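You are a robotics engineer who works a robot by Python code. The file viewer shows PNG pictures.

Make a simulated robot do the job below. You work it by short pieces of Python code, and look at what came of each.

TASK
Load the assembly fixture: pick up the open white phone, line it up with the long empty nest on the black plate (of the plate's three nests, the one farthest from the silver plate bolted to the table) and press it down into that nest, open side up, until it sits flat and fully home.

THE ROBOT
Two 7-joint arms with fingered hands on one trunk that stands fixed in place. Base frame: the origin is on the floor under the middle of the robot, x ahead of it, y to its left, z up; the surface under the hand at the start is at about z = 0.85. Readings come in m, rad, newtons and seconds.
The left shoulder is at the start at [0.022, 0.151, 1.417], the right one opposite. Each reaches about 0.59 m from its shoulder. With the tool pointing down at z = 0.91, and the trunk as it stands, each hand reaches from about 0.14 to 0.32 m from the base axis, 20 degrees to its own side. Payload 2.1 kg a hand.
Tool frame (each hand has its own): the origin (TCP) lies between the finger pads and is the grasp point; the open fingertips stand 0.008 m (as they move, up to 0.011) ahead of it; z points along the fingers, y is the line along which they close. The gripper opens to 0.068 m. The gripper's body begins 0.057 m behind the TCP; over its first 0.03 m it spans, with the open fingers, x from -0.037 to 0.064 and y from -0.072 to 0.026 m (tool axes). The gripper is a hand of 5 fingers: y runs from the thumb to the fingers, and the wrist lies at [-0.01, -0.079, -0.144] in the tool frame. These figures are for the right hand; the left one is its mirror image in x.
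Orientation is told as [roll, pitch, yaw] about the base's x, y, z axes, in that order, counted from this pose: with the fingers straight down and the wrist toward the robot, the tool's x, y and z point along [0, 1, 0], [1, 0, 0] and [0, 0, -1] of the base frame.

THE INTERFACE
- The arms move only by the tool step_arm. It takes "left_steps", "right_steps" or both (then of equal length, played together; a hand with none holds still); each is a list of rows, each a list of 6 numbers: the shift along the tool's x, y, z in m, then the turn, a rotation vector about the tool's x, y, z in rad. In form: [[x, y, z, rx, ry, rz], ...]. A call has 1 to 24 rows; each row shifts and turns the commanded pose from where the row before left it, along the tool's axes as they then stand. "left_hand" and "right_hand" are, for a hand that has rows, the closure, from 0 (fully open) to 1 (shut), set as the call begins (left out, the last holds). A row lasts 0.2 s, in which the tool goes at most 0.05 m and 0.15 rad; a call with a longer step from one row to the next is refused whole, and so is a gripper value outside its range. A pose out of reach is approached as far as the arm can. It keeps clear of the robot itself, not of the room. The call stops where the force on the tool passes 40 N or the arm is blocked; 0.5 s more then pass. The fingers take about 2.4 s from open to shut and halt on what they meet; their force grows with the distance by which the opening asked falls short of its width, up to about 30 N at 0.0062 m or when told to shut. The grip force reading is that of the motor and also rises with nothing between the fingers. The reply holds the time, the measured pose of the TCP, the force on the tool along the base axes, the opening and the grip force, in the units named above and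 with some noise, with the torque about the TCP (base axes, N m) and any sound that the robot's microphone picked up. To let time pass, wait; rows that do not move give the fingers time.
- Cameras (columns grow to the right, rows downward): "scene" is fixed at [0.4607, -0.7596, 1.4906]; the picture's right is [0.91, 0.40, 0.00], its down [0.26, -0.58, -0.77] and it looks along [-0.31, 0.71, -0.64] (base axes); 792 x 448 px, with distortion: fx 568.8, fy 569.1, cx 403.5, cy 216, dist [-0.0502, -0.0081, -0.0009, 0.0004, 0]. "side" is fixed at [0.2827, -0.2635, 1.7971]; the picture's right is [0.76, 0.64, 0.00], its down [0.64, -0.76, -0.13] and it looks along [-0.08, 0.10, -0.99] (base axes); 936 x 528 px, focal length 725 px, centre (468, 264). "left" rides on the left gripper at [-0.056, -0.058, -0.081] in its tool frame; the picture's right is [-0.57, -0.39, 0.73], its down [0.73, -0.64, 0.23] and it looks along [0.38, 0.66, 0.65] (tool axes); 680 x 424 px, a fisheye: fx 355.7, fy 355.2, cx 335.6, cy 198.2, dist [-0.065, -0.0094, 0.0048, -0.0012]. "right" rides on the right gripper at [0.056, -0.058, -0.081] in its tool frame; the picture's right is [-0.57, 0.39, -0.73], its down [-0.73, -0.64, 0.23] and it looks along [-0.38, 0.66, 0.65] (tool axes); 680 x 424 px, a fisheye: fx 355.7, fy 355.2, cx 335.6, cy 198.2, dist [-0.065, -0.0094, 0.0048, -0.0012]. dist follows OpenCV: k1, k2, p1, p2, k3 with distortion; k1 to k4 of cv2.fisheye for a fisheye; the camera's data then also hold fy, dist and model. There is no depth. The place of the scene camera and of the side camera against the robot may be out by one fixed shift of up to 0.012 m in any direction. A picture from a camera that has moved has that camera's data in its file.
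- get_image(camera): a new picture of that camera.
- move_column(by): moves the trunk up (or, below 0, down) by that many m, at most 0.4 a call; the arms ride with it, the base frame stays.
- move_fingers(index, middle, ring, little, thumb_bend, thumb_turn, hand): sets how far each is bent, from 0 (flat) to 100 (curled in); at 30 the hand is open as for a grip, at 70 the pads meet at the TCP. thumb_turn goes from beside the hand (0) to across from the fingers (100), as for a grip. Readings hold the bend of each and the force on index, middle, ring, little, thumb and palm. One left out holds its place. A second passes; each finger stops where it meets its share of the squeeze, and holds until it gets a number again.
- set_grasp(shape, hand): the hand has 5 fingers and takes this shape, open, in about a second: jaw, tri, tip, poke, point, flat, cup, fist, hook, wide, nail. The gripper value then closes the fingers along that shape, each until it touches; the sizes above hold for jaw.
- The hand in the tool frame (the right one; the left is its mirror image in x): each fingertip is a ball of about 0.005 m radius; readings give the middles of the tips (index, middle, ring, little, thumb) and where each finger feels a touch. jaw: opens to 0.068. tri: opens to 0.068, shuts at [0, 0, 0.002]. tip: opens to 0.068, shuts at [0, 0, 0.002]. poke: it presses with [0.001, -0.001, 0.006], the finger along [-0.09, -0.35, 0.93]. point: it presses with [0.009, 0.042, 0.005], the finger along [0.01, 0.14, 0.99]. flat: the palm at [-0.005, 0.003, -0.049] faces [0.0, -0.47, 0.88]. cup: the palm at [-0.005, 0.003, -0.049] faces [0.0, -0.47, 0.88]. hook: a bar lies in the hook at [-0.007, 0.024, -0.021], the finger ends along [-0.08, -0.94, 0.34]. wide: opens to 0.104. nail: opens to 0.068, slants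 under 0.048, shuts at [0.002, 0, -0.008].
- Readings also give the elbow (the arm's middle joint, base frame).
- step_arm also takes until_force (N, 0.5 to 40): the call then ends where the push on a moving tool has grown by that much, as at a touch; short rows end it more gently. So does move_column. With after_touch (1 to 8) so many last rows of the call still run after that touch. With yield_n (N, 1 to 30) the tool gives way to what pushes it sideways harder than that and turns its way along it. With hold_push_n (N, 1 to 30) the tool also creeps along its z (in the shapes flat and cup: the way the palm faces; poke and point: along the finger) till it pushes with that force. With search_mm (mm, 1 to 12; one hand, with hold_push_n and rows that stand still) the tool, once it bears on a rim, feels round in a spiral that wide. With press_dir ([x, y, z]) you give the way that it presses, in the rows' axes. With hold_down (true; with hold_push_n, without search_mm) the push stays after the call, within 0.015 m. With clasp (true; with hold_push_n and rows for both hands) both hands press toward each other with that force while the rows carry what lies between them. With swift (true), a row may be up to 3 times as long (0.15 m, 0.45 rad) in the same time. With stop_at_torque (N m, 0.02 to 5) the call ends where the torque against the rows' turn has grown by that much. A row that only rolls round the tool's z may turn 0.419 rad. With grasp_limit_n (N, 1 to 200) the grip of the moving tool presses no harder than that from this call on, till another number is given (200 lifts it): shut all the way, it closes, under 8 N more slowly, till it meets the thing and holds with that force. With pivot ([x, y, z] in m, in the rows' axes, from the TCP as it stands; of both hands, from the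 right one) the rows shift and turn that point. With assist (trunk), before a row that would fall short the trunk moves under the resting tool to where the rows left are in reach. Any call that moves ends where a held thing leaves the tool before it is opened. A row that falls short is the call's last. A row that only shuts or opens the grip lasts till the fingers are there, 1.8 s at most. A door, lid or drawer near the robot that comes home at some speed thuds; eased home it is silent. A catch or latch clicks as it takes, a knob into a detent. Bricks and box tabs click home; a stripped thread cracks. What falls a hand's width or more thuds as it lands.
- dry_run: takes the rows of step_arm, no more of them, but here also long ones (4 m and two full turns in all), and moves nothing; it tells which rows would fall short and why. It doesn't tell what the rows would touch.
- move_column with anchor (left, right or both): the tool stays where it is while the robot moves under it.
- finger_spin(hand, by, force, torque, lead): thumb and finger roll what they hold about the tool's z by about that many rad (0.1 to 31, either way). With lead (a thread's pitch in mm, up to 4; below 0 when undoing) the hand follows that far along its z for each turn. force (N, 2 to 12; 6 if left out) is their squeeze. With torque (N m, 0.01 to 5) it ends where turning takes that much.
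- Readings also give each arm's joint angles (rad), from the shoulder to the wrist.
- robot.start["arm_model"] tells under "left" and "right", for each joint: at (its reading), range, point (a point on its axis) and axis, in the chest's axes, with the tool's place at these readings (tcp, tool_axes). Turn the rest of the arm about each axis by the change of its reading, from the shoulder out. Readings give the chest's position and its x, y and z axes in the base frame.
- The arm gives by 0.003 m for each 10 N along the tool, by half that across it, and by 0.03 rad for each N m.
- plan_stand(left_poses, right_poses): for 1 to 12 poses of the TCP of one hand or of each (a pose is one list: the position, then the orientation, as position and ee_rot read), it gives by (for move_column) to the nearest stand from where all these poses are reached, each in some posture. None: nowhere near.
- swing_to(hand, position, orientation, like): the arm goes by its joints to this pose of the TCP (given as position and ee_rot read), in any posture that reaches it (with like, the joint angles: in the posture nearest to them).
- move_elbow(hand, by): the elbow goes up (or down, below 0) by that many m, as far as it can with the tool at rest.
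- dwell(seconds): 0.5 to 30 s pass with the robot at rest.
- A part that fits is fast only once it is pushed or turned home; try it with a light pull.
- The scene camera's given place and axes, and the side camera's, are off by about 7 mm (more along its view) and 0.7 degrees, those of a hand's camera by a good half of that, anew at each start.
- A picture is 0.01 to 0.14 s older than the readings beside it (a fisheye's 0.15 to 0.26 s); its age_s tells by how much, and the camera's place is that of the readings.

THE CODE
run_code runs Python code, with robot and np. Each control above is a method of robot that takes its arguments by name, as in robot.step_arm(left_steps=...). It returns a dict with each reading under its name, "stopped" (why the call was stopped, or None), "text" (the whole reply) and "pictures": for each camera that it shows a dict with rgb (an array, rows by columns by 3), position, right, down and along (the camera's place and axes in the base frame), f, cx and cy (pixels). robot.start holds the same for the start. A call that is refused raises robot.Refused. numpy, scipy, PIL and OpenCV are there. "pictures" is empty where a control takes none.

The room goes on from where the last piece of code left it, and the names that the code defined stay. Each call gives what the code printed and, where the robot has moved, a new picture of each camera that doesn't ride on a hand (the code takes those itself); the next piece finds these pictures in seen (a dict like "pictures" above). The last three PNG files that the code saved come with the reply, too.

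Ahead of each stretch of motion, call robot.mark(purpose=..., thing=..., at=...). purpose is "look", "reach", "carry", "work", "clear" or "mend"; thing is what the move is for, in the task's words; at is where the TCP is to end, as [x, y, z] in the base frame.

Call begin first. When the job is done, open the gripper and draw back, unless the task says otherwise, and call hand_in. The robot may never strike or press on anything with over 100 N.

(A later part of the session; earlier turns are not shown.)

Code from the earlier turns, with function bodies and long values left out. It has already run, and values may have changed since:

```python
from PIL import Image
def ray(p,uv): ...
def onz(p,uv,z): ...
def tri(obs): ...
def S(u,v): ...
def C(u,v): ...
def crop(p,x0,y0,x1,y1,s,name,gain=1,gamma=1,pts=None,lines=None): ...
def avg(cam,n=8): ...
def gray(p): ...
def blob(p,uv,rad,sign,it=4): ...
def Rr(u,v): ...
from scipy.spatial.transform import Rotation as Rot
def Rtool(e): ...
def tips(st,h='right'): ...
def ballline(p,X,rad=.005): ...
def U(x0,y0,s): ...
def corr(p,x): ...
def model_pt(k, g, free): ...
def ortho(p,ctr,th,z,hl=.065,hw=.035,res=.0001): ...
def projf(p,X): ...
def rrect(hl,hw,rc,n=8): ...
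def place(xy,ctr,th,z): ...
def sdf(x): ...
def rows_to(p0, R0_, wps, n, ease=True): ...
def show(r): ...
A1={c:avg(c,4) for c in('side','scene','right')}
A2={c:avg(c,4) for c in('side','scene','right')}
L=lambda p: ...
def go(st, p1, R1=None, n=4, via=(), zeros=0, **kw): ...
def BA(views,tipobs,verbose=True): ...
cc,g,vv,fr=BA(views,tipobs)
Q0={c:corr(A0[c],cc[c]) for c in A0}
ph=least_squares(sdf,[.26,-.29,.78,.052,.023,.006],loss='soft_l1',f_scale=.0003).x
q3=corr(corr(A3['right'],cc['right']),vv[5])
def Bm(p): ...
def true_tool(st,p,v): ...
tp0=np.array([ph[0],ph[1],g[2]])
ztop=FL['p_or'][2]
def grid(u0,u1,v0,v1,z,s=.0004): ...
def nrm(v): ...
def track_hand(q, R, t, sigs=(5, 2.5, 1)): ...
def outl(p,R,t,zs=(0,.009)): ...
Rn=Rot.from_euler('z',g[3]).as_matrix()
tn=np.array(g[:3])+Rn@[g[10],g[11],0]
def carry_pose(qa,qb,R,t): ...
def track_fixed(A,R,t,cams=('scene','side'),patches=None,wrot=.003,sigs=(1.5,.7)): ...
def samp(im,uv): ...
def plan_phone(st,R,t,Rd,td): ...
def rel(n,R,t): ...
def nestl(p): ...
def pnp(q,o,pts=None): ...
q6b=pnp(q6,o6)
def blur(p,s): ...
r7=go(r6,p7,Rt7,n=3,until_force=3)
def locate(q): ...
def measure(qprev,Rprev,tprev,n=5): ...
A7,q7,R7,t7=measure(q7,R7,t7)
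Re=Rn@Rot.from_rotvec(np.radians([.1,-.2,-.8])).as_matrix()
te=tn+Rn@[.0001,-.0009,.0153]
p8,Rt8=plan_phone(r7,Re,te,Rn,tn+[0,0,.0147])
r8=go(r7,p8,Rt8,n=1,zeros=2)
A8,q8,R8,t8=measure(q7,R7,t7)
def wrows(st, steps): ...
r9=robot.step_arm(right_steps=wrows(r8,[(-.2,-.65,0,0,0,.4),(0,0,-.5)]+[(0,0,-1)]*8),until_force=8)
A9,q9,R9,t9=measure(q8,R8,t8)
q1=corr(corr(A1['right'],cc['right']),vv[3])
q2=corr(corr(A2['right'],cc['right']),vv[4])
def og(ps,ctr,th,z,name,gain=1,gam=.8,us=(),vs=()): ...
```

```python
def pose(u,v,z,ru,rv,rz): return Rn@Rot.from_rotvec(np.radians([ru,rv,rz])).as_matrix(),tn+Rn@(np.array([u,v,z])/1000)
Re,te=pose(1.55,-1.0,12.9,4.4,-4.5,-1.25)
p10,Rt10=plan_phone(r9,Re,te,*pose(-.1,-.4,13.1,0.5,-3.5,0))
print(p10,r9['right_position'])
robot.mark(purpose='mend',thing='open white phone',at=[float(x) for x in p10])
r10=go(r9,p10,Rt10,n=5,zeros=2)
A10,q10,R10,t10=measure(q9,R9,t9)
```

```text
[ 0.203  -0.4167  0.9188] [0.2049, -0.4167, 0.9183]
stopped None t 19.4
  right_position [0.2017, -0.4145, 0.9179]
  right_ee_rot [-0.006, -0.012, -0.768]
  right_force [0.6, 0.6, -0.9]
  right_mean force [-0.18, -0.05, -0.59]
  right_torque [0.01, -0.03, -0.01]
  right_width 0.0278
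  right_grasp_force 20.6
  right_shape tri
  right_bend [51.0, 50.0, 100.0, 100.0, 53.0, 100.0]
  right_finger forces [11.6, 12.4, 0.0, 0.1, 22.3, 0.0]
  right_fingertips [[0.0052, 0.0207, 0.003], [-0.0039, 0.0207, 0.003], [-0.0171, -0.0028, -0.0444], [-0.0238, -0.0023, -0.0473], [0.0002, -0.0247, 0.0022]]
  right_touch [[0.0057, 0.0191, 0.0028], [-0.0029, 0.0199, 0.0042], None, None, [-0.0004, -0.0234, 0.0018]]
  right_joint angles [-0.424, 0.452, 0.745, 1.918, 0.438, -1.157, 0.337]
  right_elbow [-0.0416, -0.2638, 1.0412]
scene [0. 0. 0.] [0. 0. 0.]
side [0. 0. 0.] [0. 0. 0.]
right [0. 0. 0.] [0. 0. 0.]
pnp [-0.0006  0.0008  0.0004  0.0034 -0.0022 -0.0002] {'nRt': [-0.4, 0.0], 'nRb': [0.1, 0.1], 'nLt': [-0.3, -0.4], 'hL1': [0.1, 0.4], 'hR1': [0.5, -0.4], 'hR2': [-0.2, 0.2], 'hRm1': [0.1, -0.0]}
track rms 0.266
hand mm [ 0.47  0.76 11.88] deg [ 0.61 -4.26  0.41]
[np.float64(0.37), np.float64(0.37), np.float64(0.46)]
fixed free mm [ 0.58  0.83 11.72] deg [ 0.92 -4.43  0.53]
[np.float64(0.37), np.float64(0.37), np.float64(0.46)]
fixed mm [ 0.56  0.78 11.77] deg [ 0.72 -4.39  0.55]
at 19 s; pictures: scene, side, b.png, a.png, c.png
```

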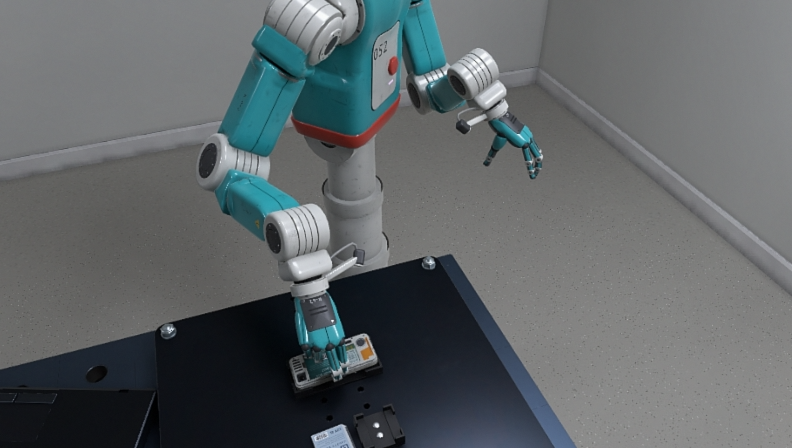

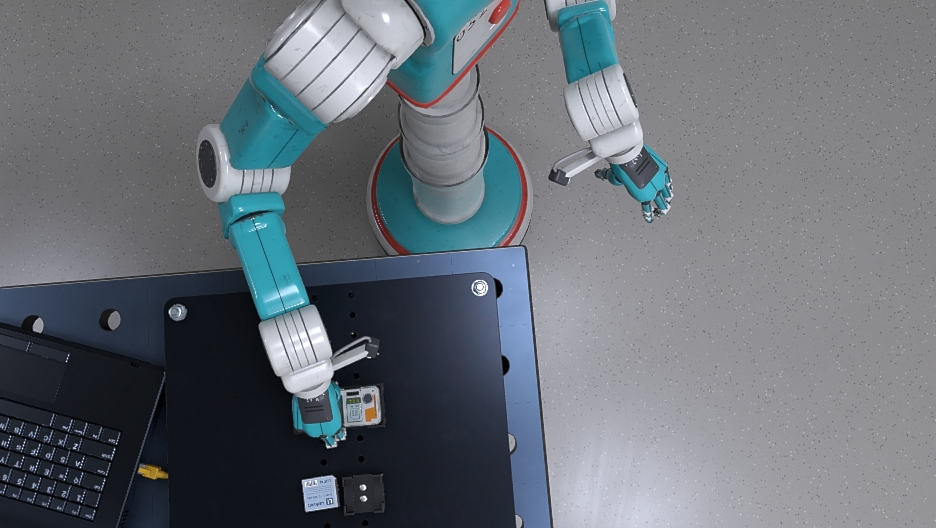

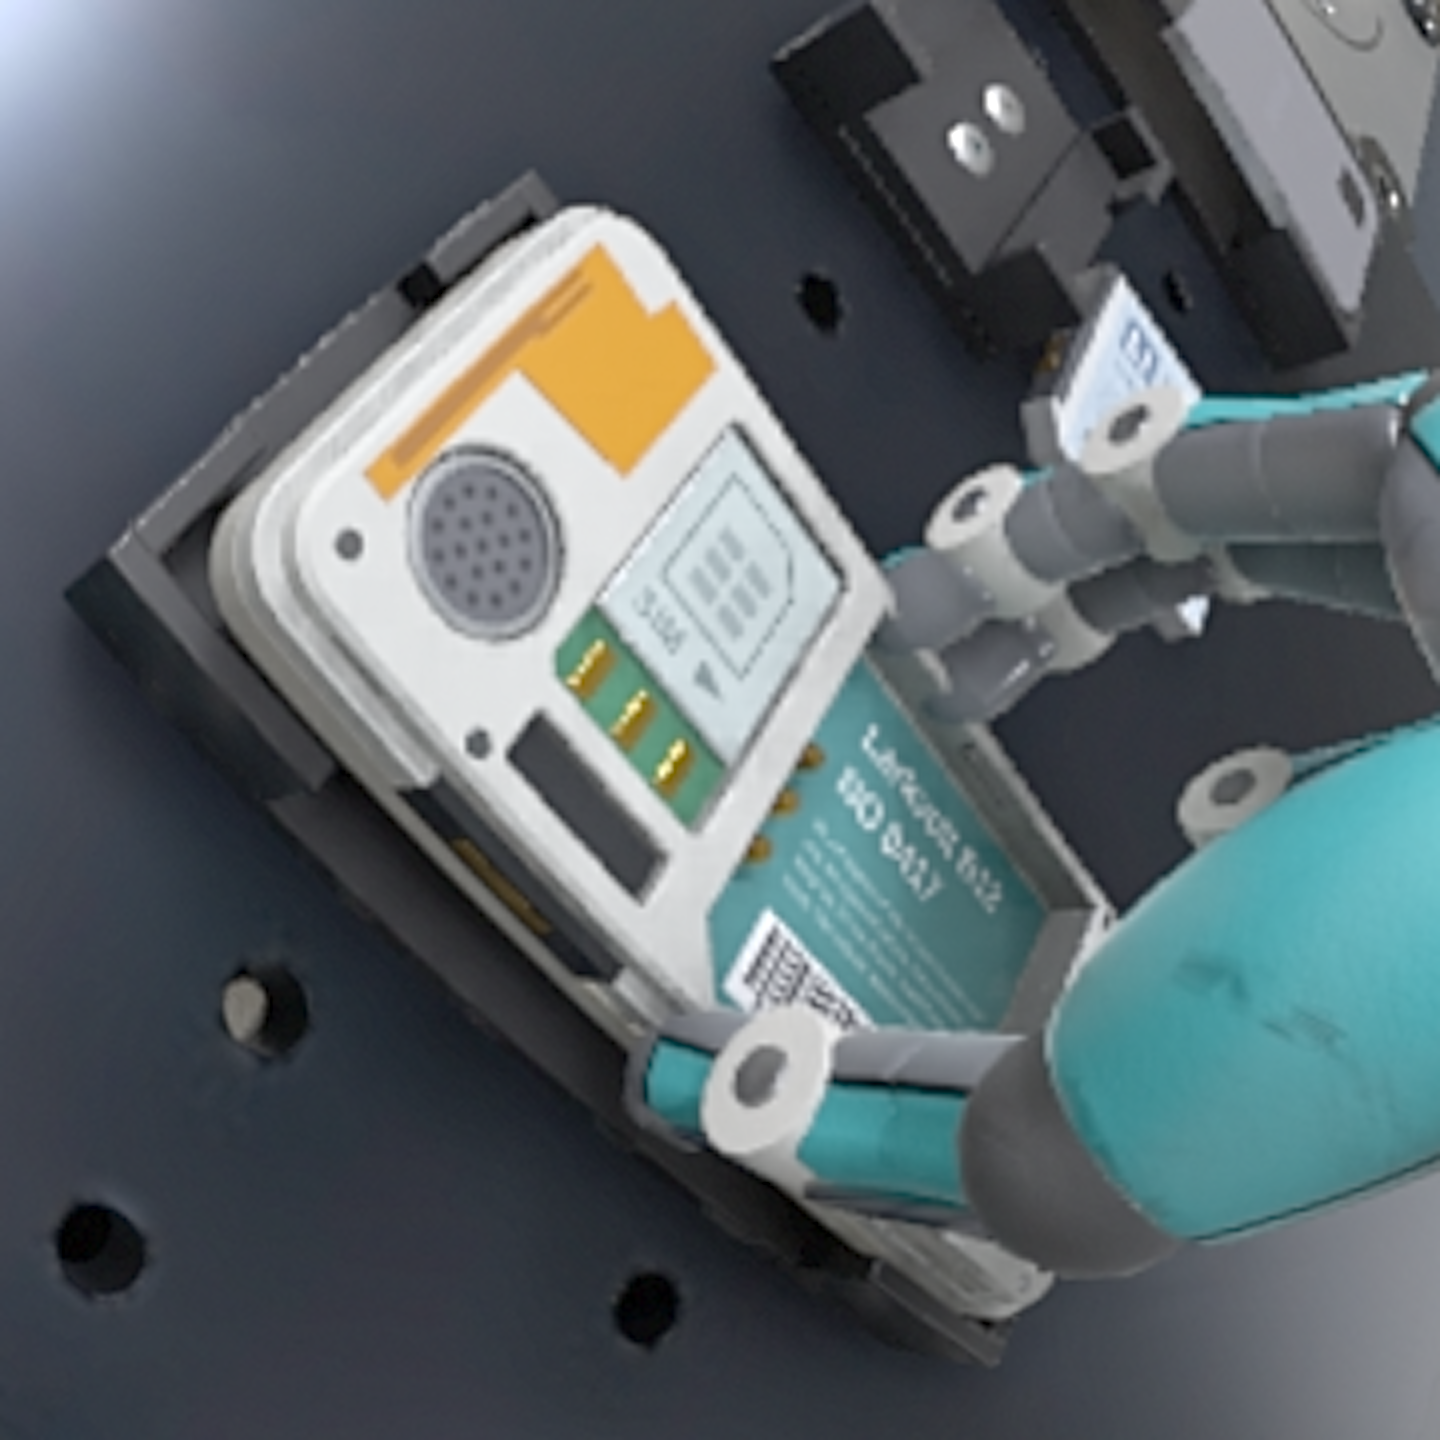

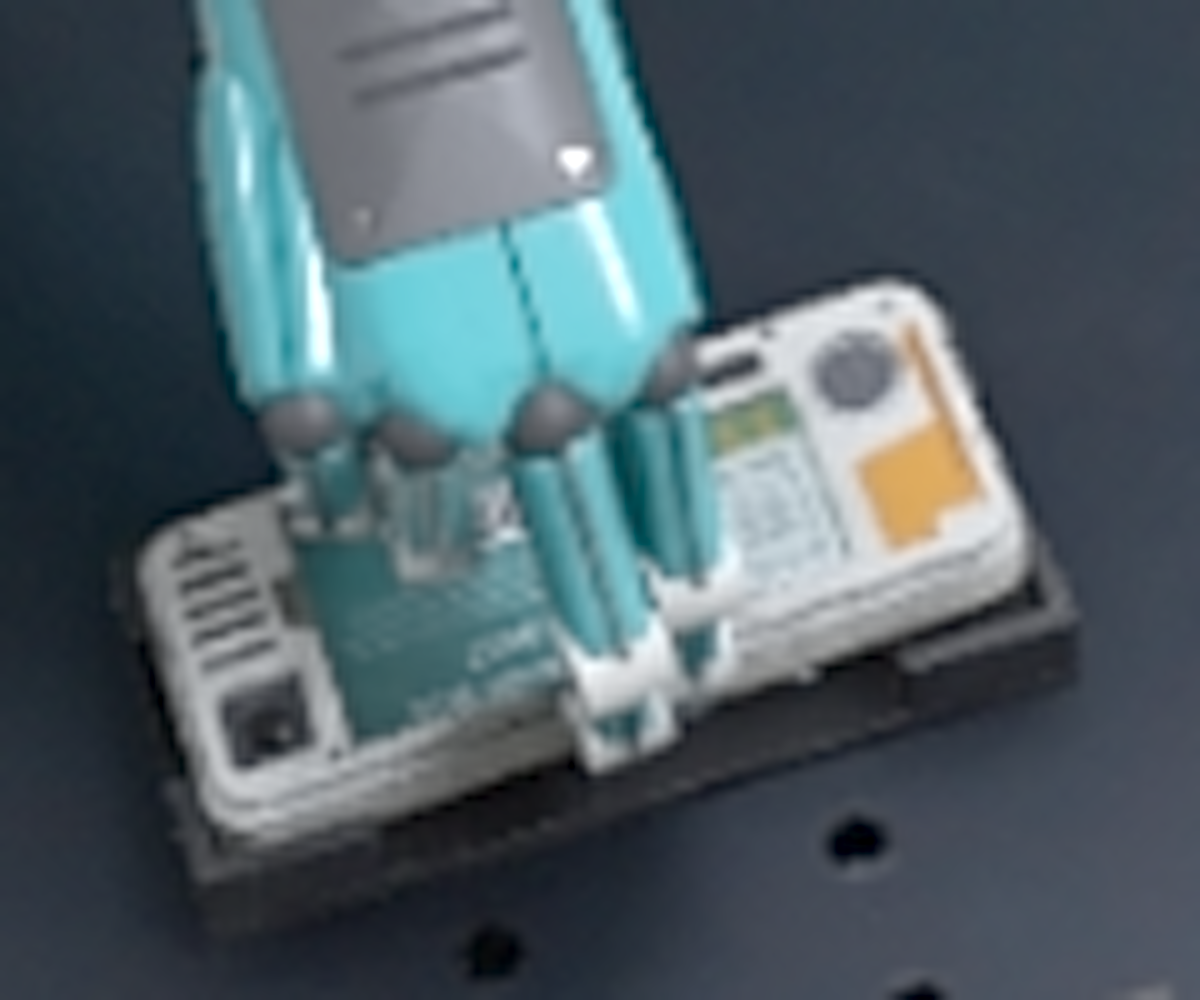

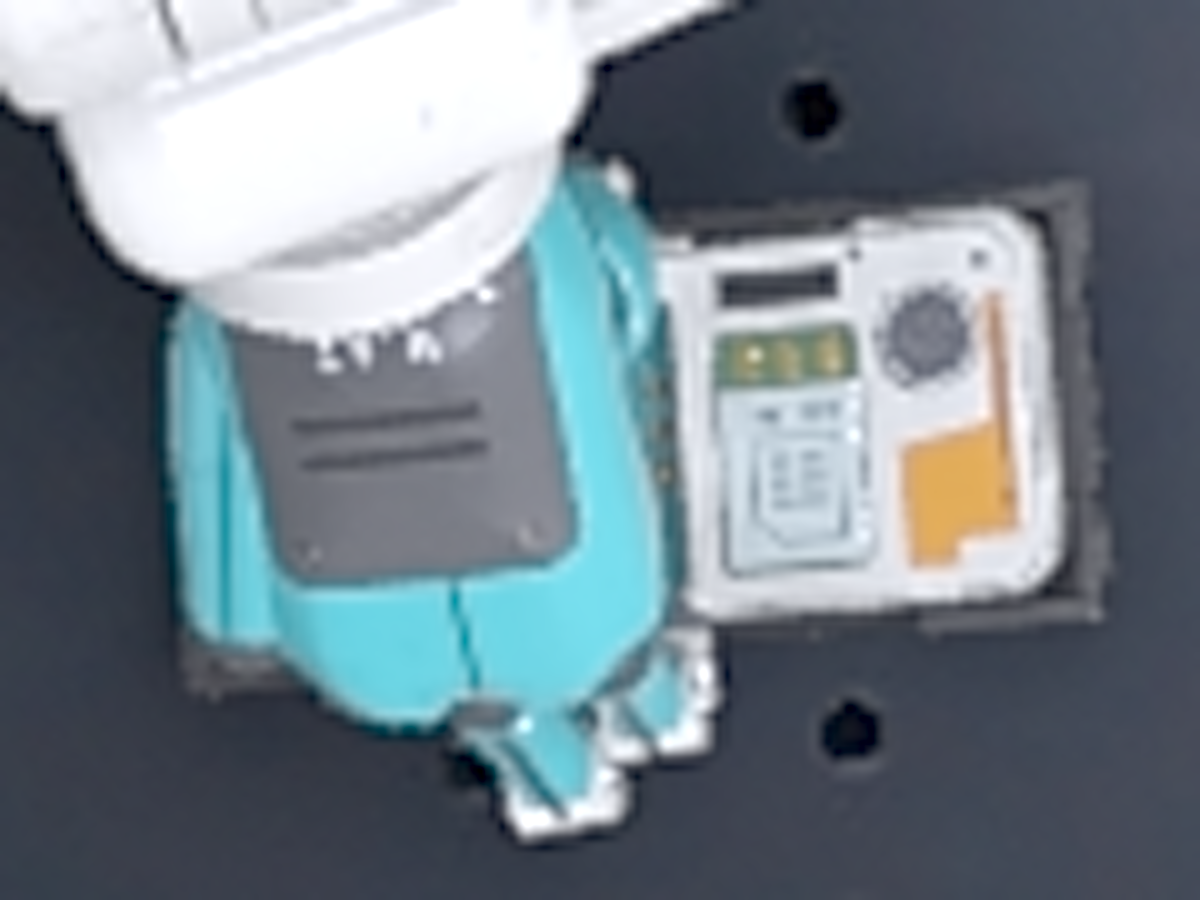

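```python
robot.mark(purpose='work',thing='open white phone',at=[0.2020,-0.4152,0.9135])
r11=robot.step_arm(right_steps=wrows(r10,[(-.3,-.3,0,-.3,0,-.25)]*2+[(0,0,-.5,0,.5,0)]*3+[(0,0,0)]*3));show(r11)
A11,q11,R11,t11=measure(q10,R10,t10)
```

```text
stopped None t 21.1
  right_position [0.2039, -0.4162, 0.9165]
  right_ee_rot [-0.028, -0.02, -0.771]
  right_force [1.1, 1.0, -0.8]
  right_mean force [1.72, 2.46, 0.08]
  right_torque [0.01, -0.01, -0.07]
  right_width 0.0272
  right_grasp_force 20.1
  right_shape tri
  right_bend [51.0, 51.0, 100.0, 100.0, 53.0, 99.0]
  right_finger forces [11.8, 12.1, 0.0, 0.0, 23.1, 0.0]
  right_fingertips [[0.0052, 0.0219, 0.004], [-0.0039, 0.0207, 0.003], [-0.0171, -0.0028, -0.0444], [-0.0238, -0.0023, -0.0473], [0.0002, -0.0247, 0.0022]]
  right_touch [[0.0061, 0.0191, 0.0028], [-0.0024, 0.0202, 0.0049], None, None, [0.0003, -0.023, 0.0018]]
  right_joint angles [-0.419, 0.447, 0.735, 1.915, 0.401, -1.147, 0.342]
  right_elbow [-0.0396, -0.2587, 1.0405]
scene [0. 0. 0.] [0. 0. 0.]
side [0. 0. 0.] [0. 0. 0.]
right [0. 0. 0.] [0. 0. 0.]
skip hR1 0.8901401921961828
pnp [ 0.0005  0.0001  0.0002  0.0019 -0.0018 -0.0019] {'nRt': [-0.0, -0.0], 'nRb': [0.2, 0.3], 'nLt': [0.1, -0.2], 'hL1': [-0.1, 0.2], 'hR2': [-0.1, -0.0], 'hRm1': [-0.1, -0.3]}
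track rms 0.256
hand mm [-0.05 -0.52 10.57] deg [-0.02 -2.58  0.07]
[np.float64(0.39), np.float64(0.42), np.float64(0.44)]
fixed free mm [ 0.1  -0.5  10.28] deg [ 0.31 -2.94 -0.19]
[np.float64(0.4), np.float64(0.42), np.float64(0.44)]
fixed mm [ 0.05 -0.61 10.4 ] deg [ 0.1  -2.73 -0.03]
at 21 s; pictures: scene, side, b.png, a.png, c.png
```

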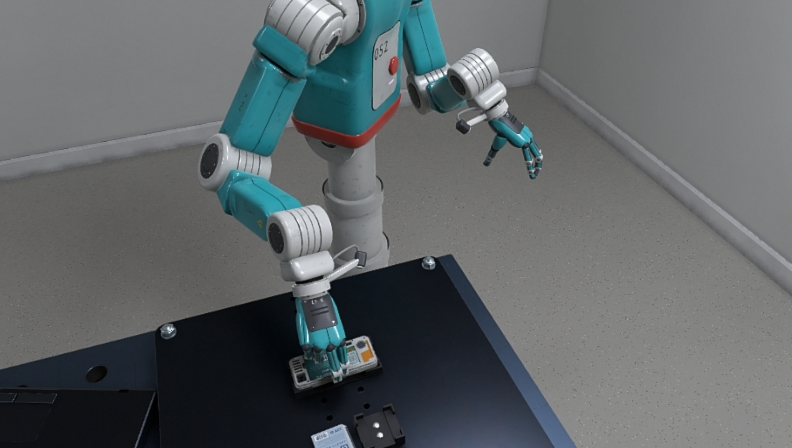

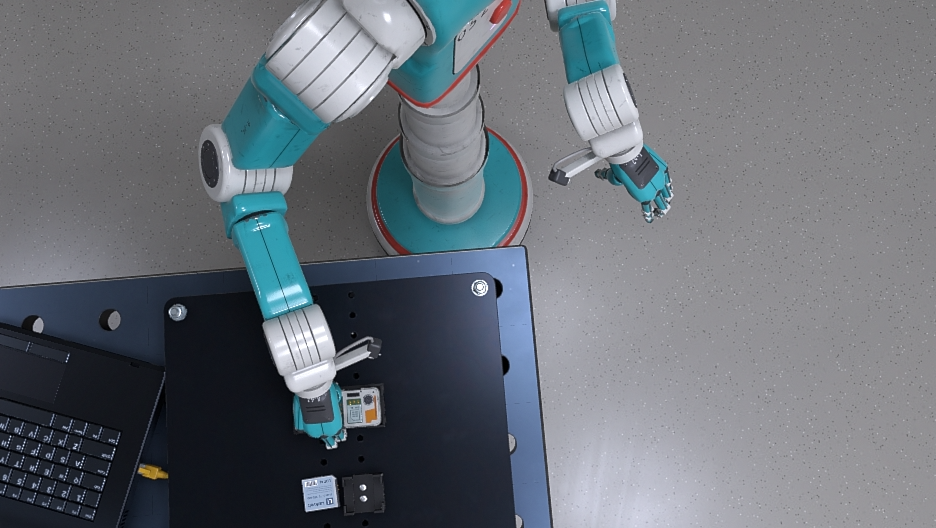

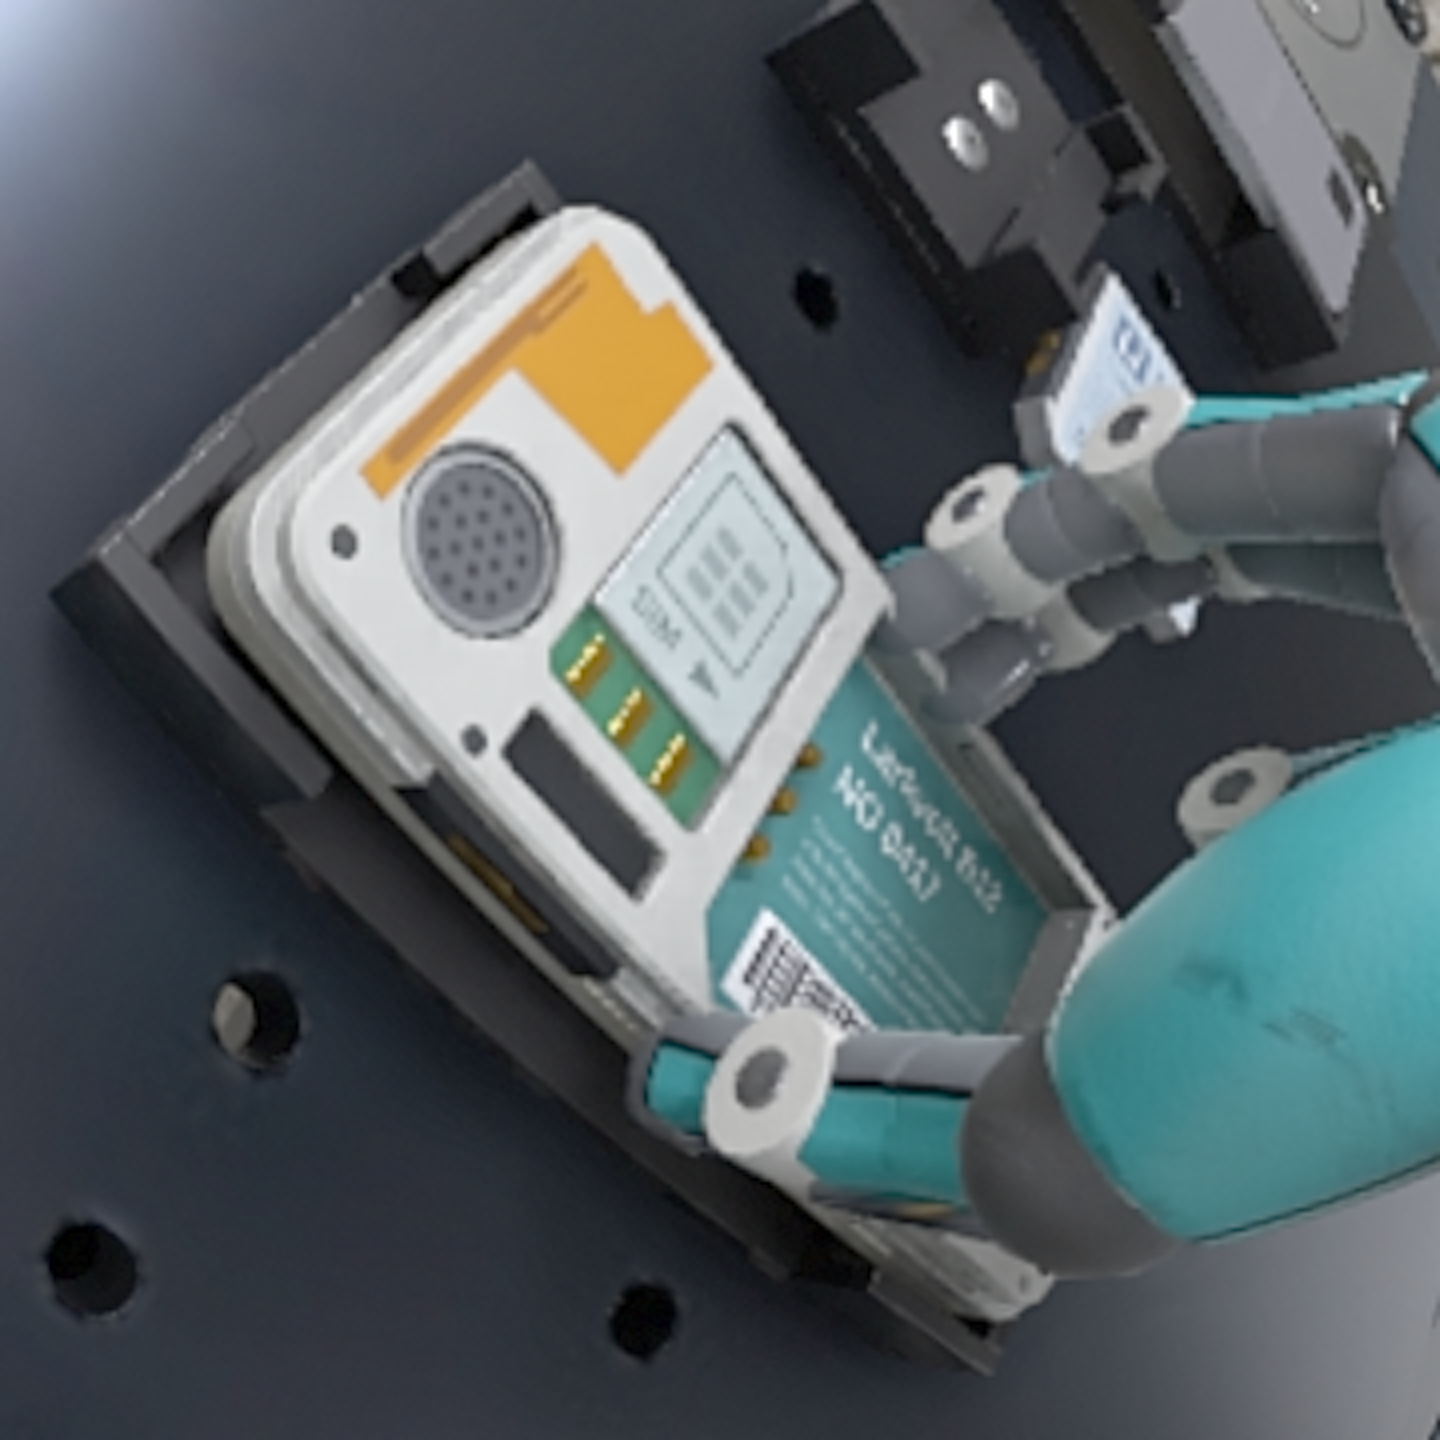

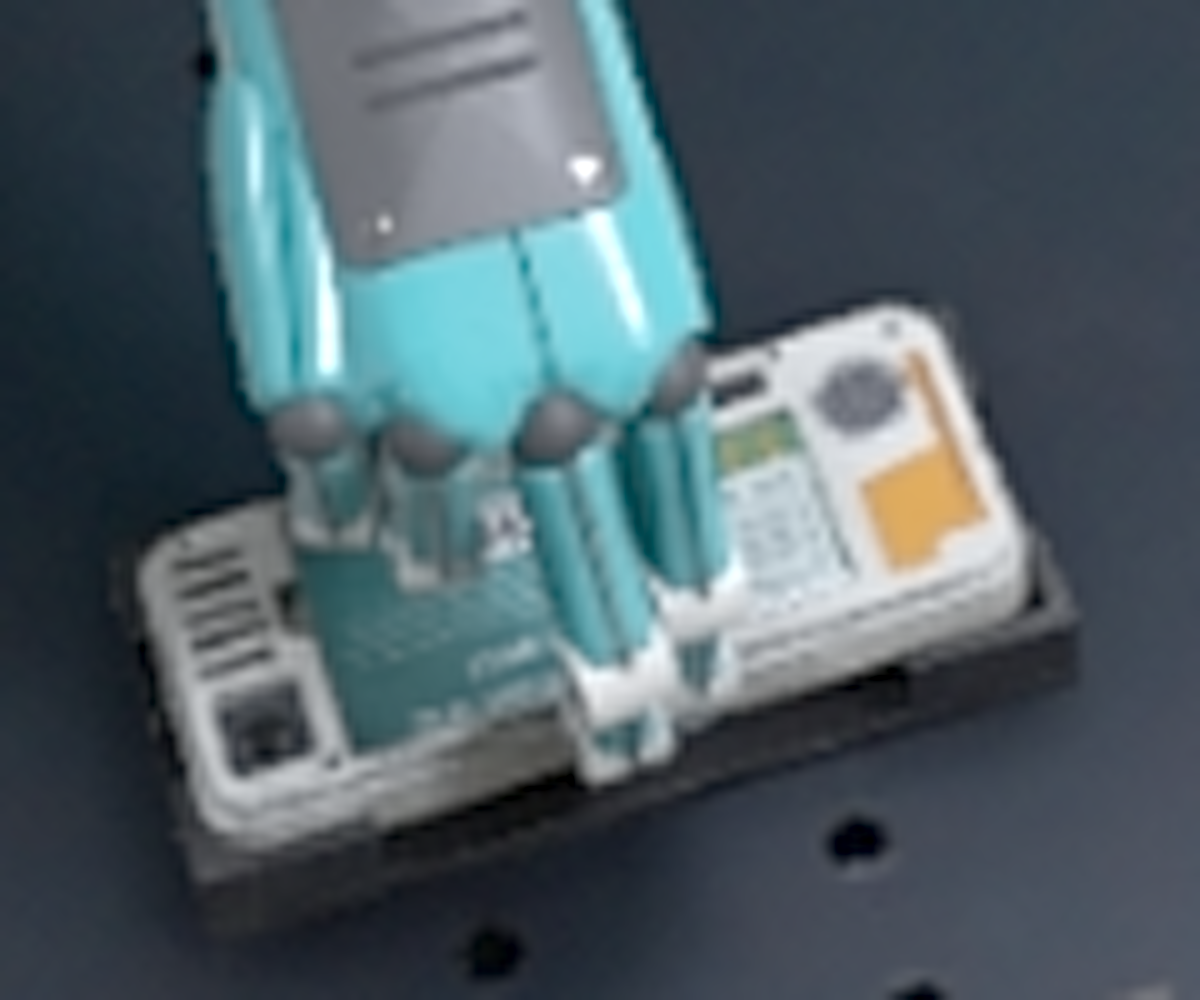

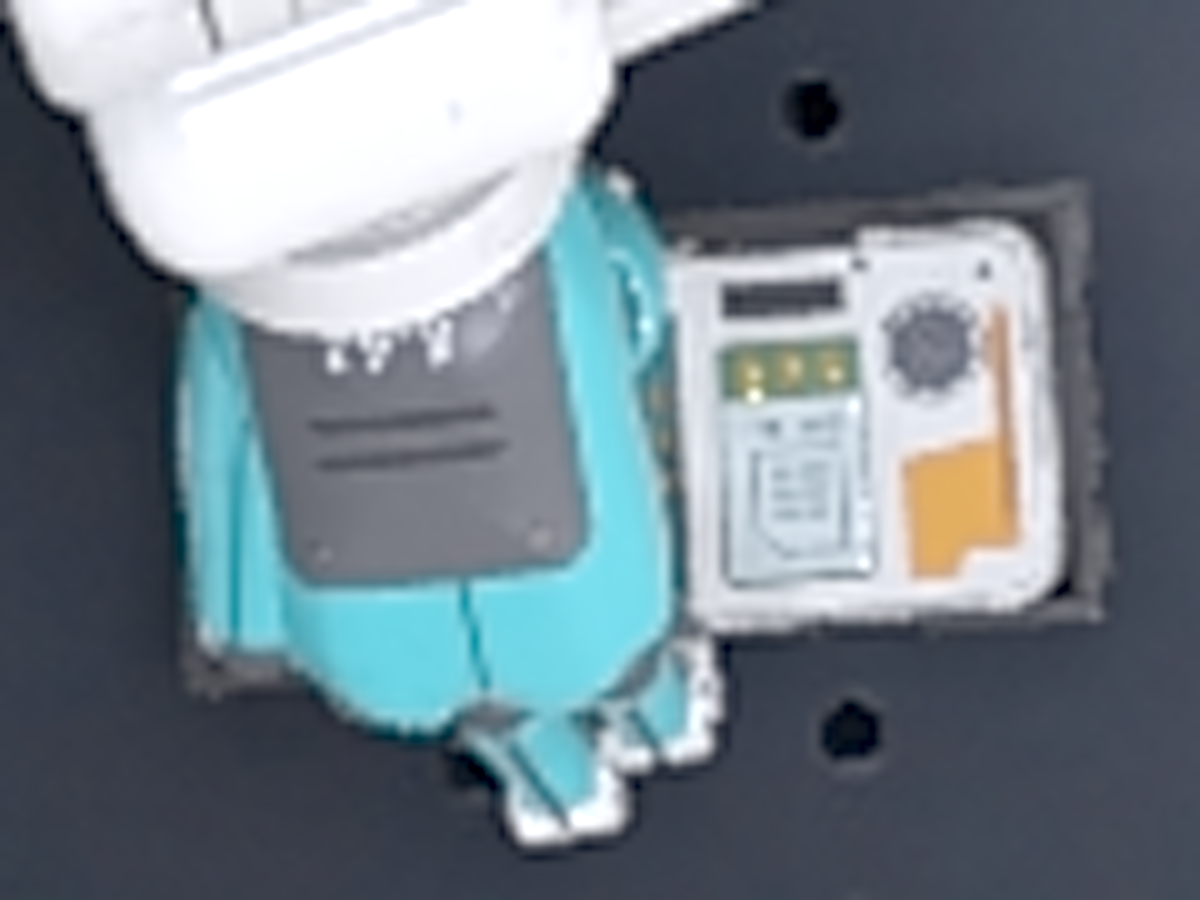

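```python
r12=robot.step_arm(right_steps=wrows(r11,[(.1,.04,-.52,0,.54,0)]*5+[(0,0,-.5)]*3+[(0,0,0)]*3));show(r12)
print([l for l in r12['text'].split('\n') if not l.startswith(('left','right'))])
A12,q12,R12,t12=measure(q11,R11,t11)
```

```text
stopped None t 23.4
  right_position [0.2021, -0.4148, 0.914]
  right_ee_rot [-0.078, -0.027, -0.766]
  right_force [0.1, -1.5, 2.4]
  right_mean force [0.66, -1.69, 2.02]
  right_torque [-0.05, -0.03, -0.04]
  right_width 0.0268
  right_grasp_force 19.9
  right_shape tri
  right_bend [50.0, 50.0, 100.0, 100.0, 53.0, 98.0]
  right_finger forces [13.4, 12.3, 0.0, 0.0, 21.9, 0.1]
  right_fingertips [[0.0077, 0.0203, 0.0023], [-0.0025, 0.0208, 0.0036], [-0.0171, -0.0028, -0.0444], [-0.0238, -0.0023, -0.0473], [0.0025, -0.0255, 0.0019]]
  right_touch [[0.0082, 0.019, 0.0031], [-0.0026, 0.0186, 0.0045], None, None, [0.0018, -0.0229, 0.0017]]
  right_joint angles [-0.412, 0.443, 0.702, 1.923, 0.332, -1.157, 0.354]
  right_elbow [-0.0384, -0.258, 1.0396]
['time: 23.4', 'trunk travel left (down, up): [-0.456, 0.447]', 'chest position: [0.0118, -0.0031, 1.2174]', 'chest axes: [[0.9989, 0.0, -0.0465], [0.0001, 1.0, 0.002], [0.0465, -0.002, 0.9989]]']
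scene [0. 0. 0.] [0. 0. 0.]
side [0. 0. 0.] [0. 0. 0.]
right [0. 0. 0.] [0. 0. 0.]
skip hR1 1.0193252036663394
pnp [ 0.0004  0.0006 -0.0006  0.0018 -0.002   0.0007] {'nRt': [0.7, 0.3], 'nRb': [-0.5, -0.3], 'nLt': [0.0, 0.0], 'hL1': [-0.0, 0.3], 'hR2': [-0.4, -0.1], 'hRm1': [0.1, -0.2]}
track rms 0.254
hand mm [0.24 0.22 7.2 ] deg [-0.13 -0.13  0.61]
[np.float64(0.44), np.float64(0.4), np.float64(0.4)]
fixed free mm [0.56 0.25 7.  ] deg [ 0.4  -0.64  0.2 ]
[np.float64(0.44), np.float64(0.4), np.float64(0.4)]
fixed mm [0.5  0.09 7.17] deg [ 0.06 -0.36  0.42]
at 23 s; pictures: scene, side, b.png, a.png, c.png
```

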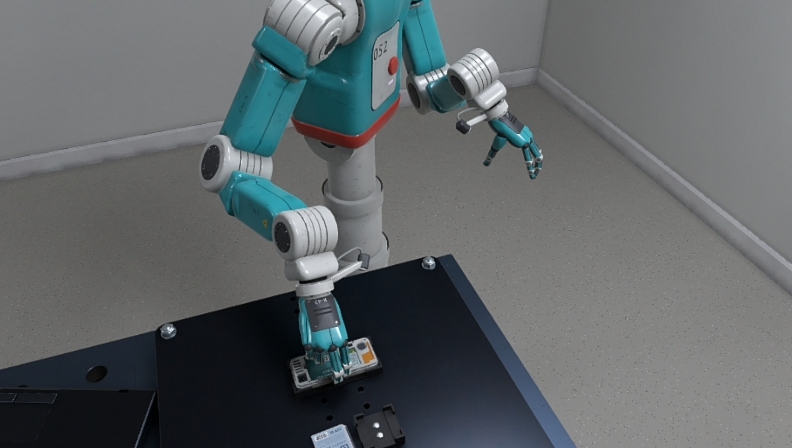

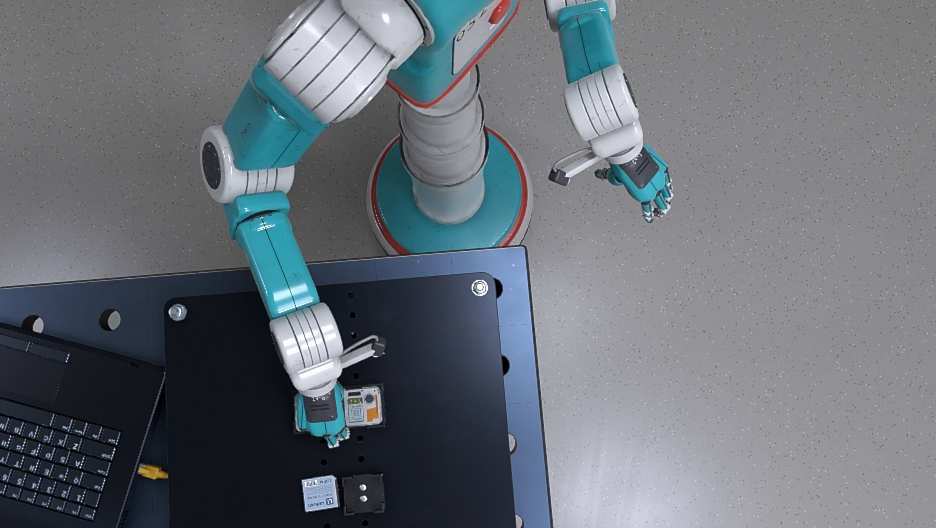

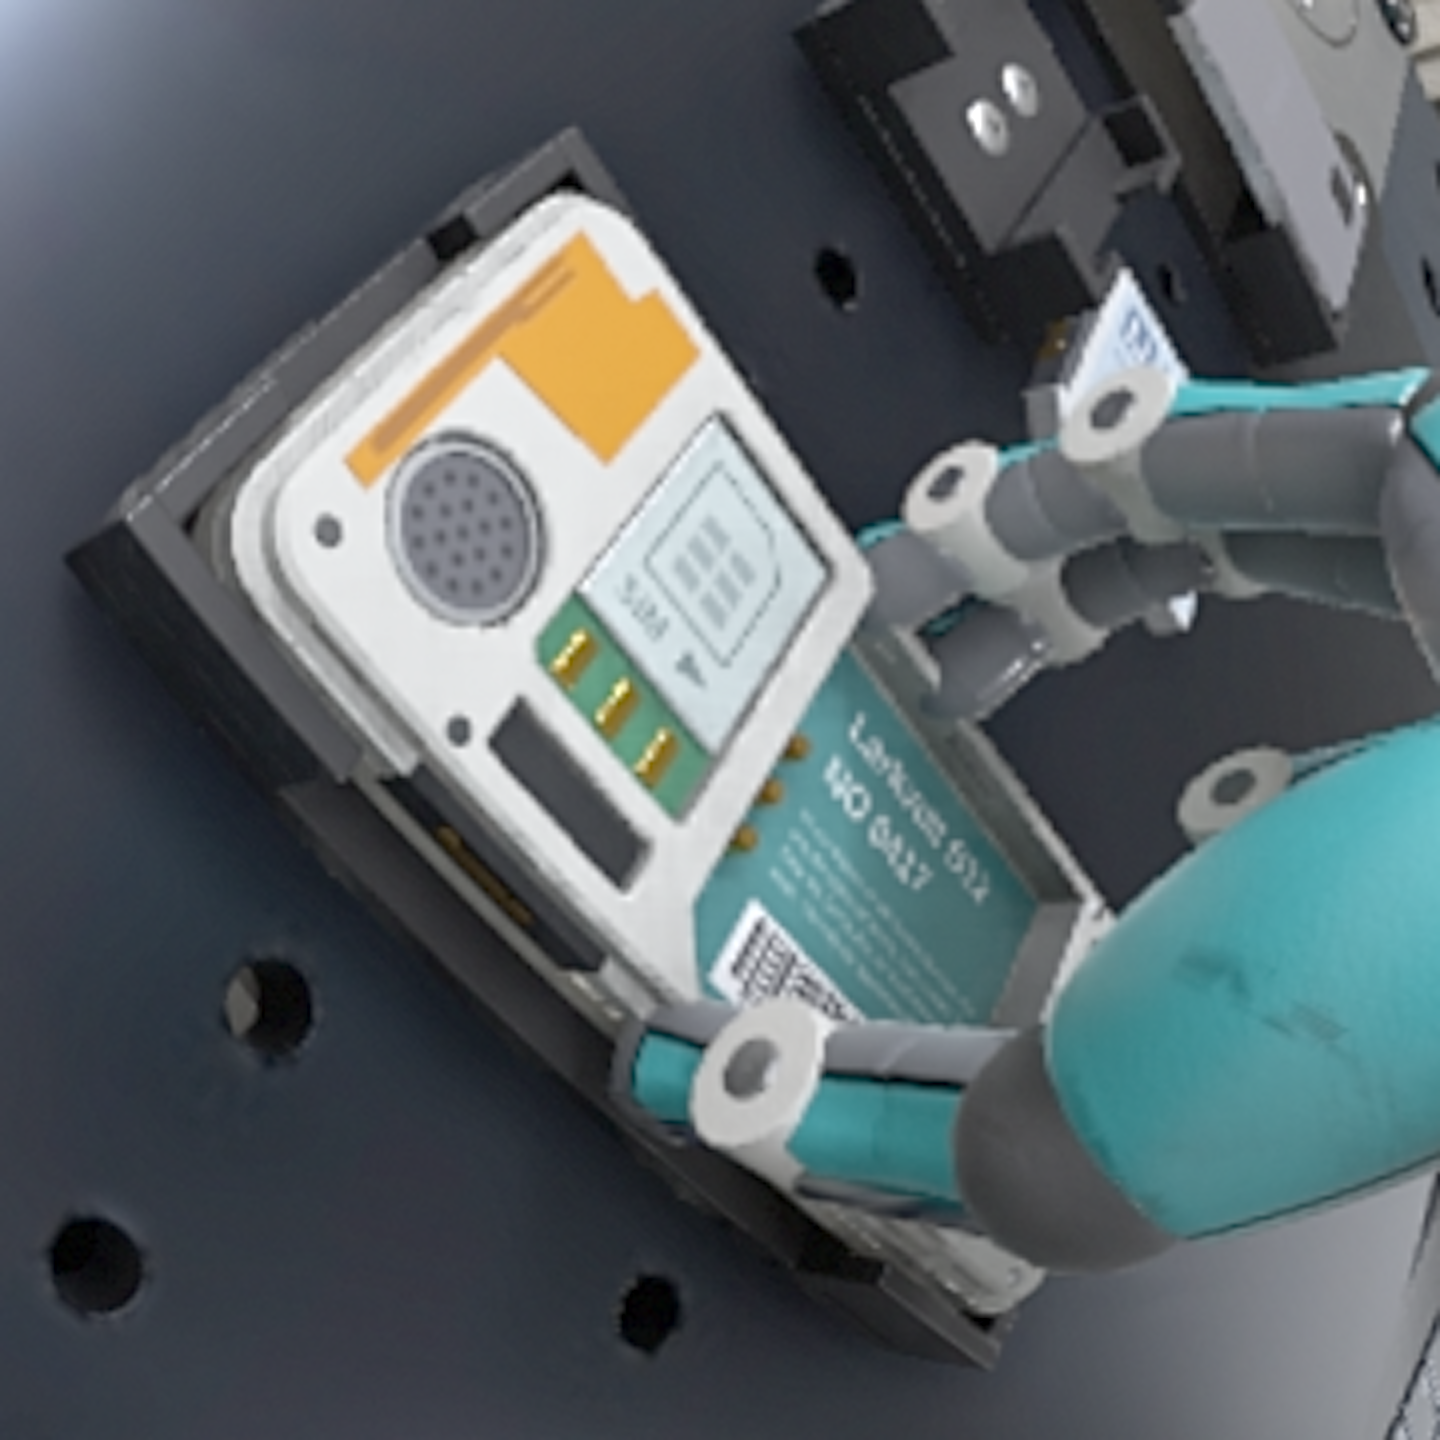

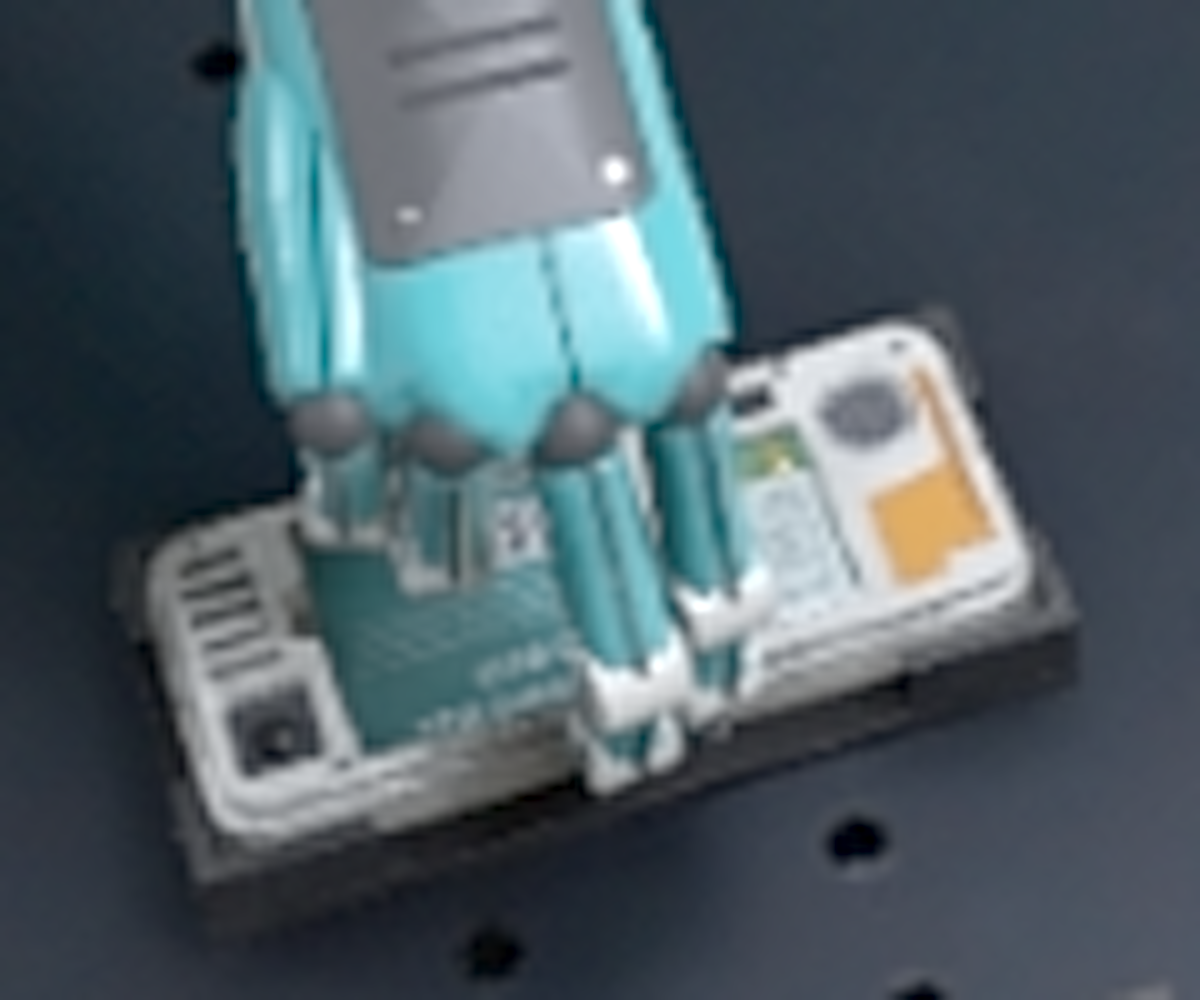

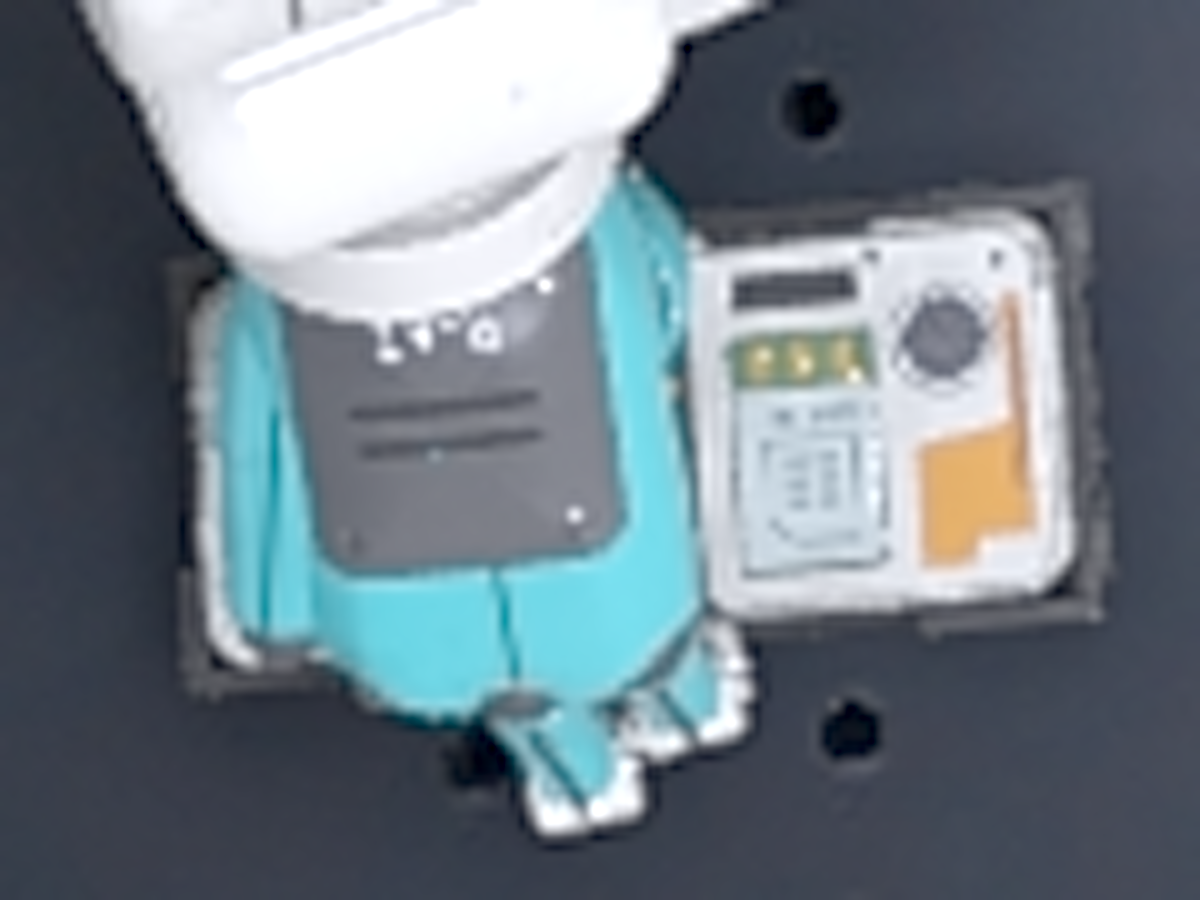

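```python
robot.mark(purpose='work',thing='open white phone',at=[0.2021,-0.4148,0.912])
pd=(Rtool(r12['right_ee_rot']).T@[0,0,-1.]).tolist()
try:
    r13=robot.step_arm(right_steps=[[0]*6]*7,hold_push_n=15,press_dir=pd)
except robot.Refused as e_:
    print('refused',e_)
    r13=robot.step_arm(right_steps=wrows(r12,[(0,0,-.8)]*6+[(0,0,0)]*3))
show(r13)
print([l for l in r13['text'].split('\n') if not l.startswith(('left','right'))])
A13,q13,R13,t13=measure(q12,R12,t12)
```

```text
stopped None t 25.0
  right_position [0.2025, -0.416, 0.9121]
  right_ee_rot [-0.078, -0.03, -0.764]
  right_force [-0.8, -1.4, 13.8]
  right_mean force [-0.83, -1.84, 12.15]
  right_torque [-0.02, -0.03, -0.07]
  right_width 0.0274
  right_grasp_force 19.6
  right_shape tri
  right_bend [51.0, 51.0, 100.0, 100.0, 53.0, 99.0]
  right_finger forces [15.4, 15.1, 0.1, 0.1, 26.8, 0.1]
  right_fingertips [[0.0084, 0.0198, 0.003], [-0.0035, 0.0222, 0.003], [-0.0171, -0.0028, -0.0444], [-0.0238, -0.0023, -0.0473], [0.0025, -0.0255, 0.0019]]
  right_touch [[0.0079, 0.0191, 0.0044], [-0.0022, 0.0183, 0.0049], None, None, [0.0017, -0.0241, 0.0034]]
  right_joint angles [-0.405, 0.445, 0.698, 1.906, 0.33, -1.145, 0.351]
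  right_elbow [-0.033, -0.2585, 1.0358]
['time: 25.0', 'trunk travel left (down, up): [-0.456, 0.447]', 'chest position: [0.0116, 0.0005, 1.2171]', 'chest axes: [[0.999, 0.0, -0.0451], [0.0, 1.0, 0.0001], [0.0451, -0.0001, 0.999]]']
scene [0. 0. 0.] [0. 0. 0.]
side [0. 0. 0.] [0. 0. 0.]
right [0. 0. 0.] [0. 0. 0.]
skip hR1 1.0438754800648753
pnp [ 0.0005  0.0009 -0.0008  0.0044 -0.003   0.0009] {'nRt': [0.5, 0.3], 'nRb': [-0.2, -0.2], 'nLt': [-0.1, 0.1], 'hL1': [0.1, 0.1], 'hR2': [-0.3, -0.1], 'hRm1': [-0.1, -0.2]}
track rms 0.255
hand mm [0.35 0.19 7.17] deg [-0.2  -0.18  0.63]
[np.float64(0.44), np.float64(0.39), np.float64(0.4)]
fixed free mm [0.67 0.24 7.02] deg [ 0.37 -0.59  0.21]
[np.float64(0.45), np.float64(0.39), np.float64(0.4)]
fixed mm [0.62 0.08 7.17] deg [ 0.01 -0.36  0.41]
at 25 s; pictures: scene, side, b.png, a.png, c.png
```

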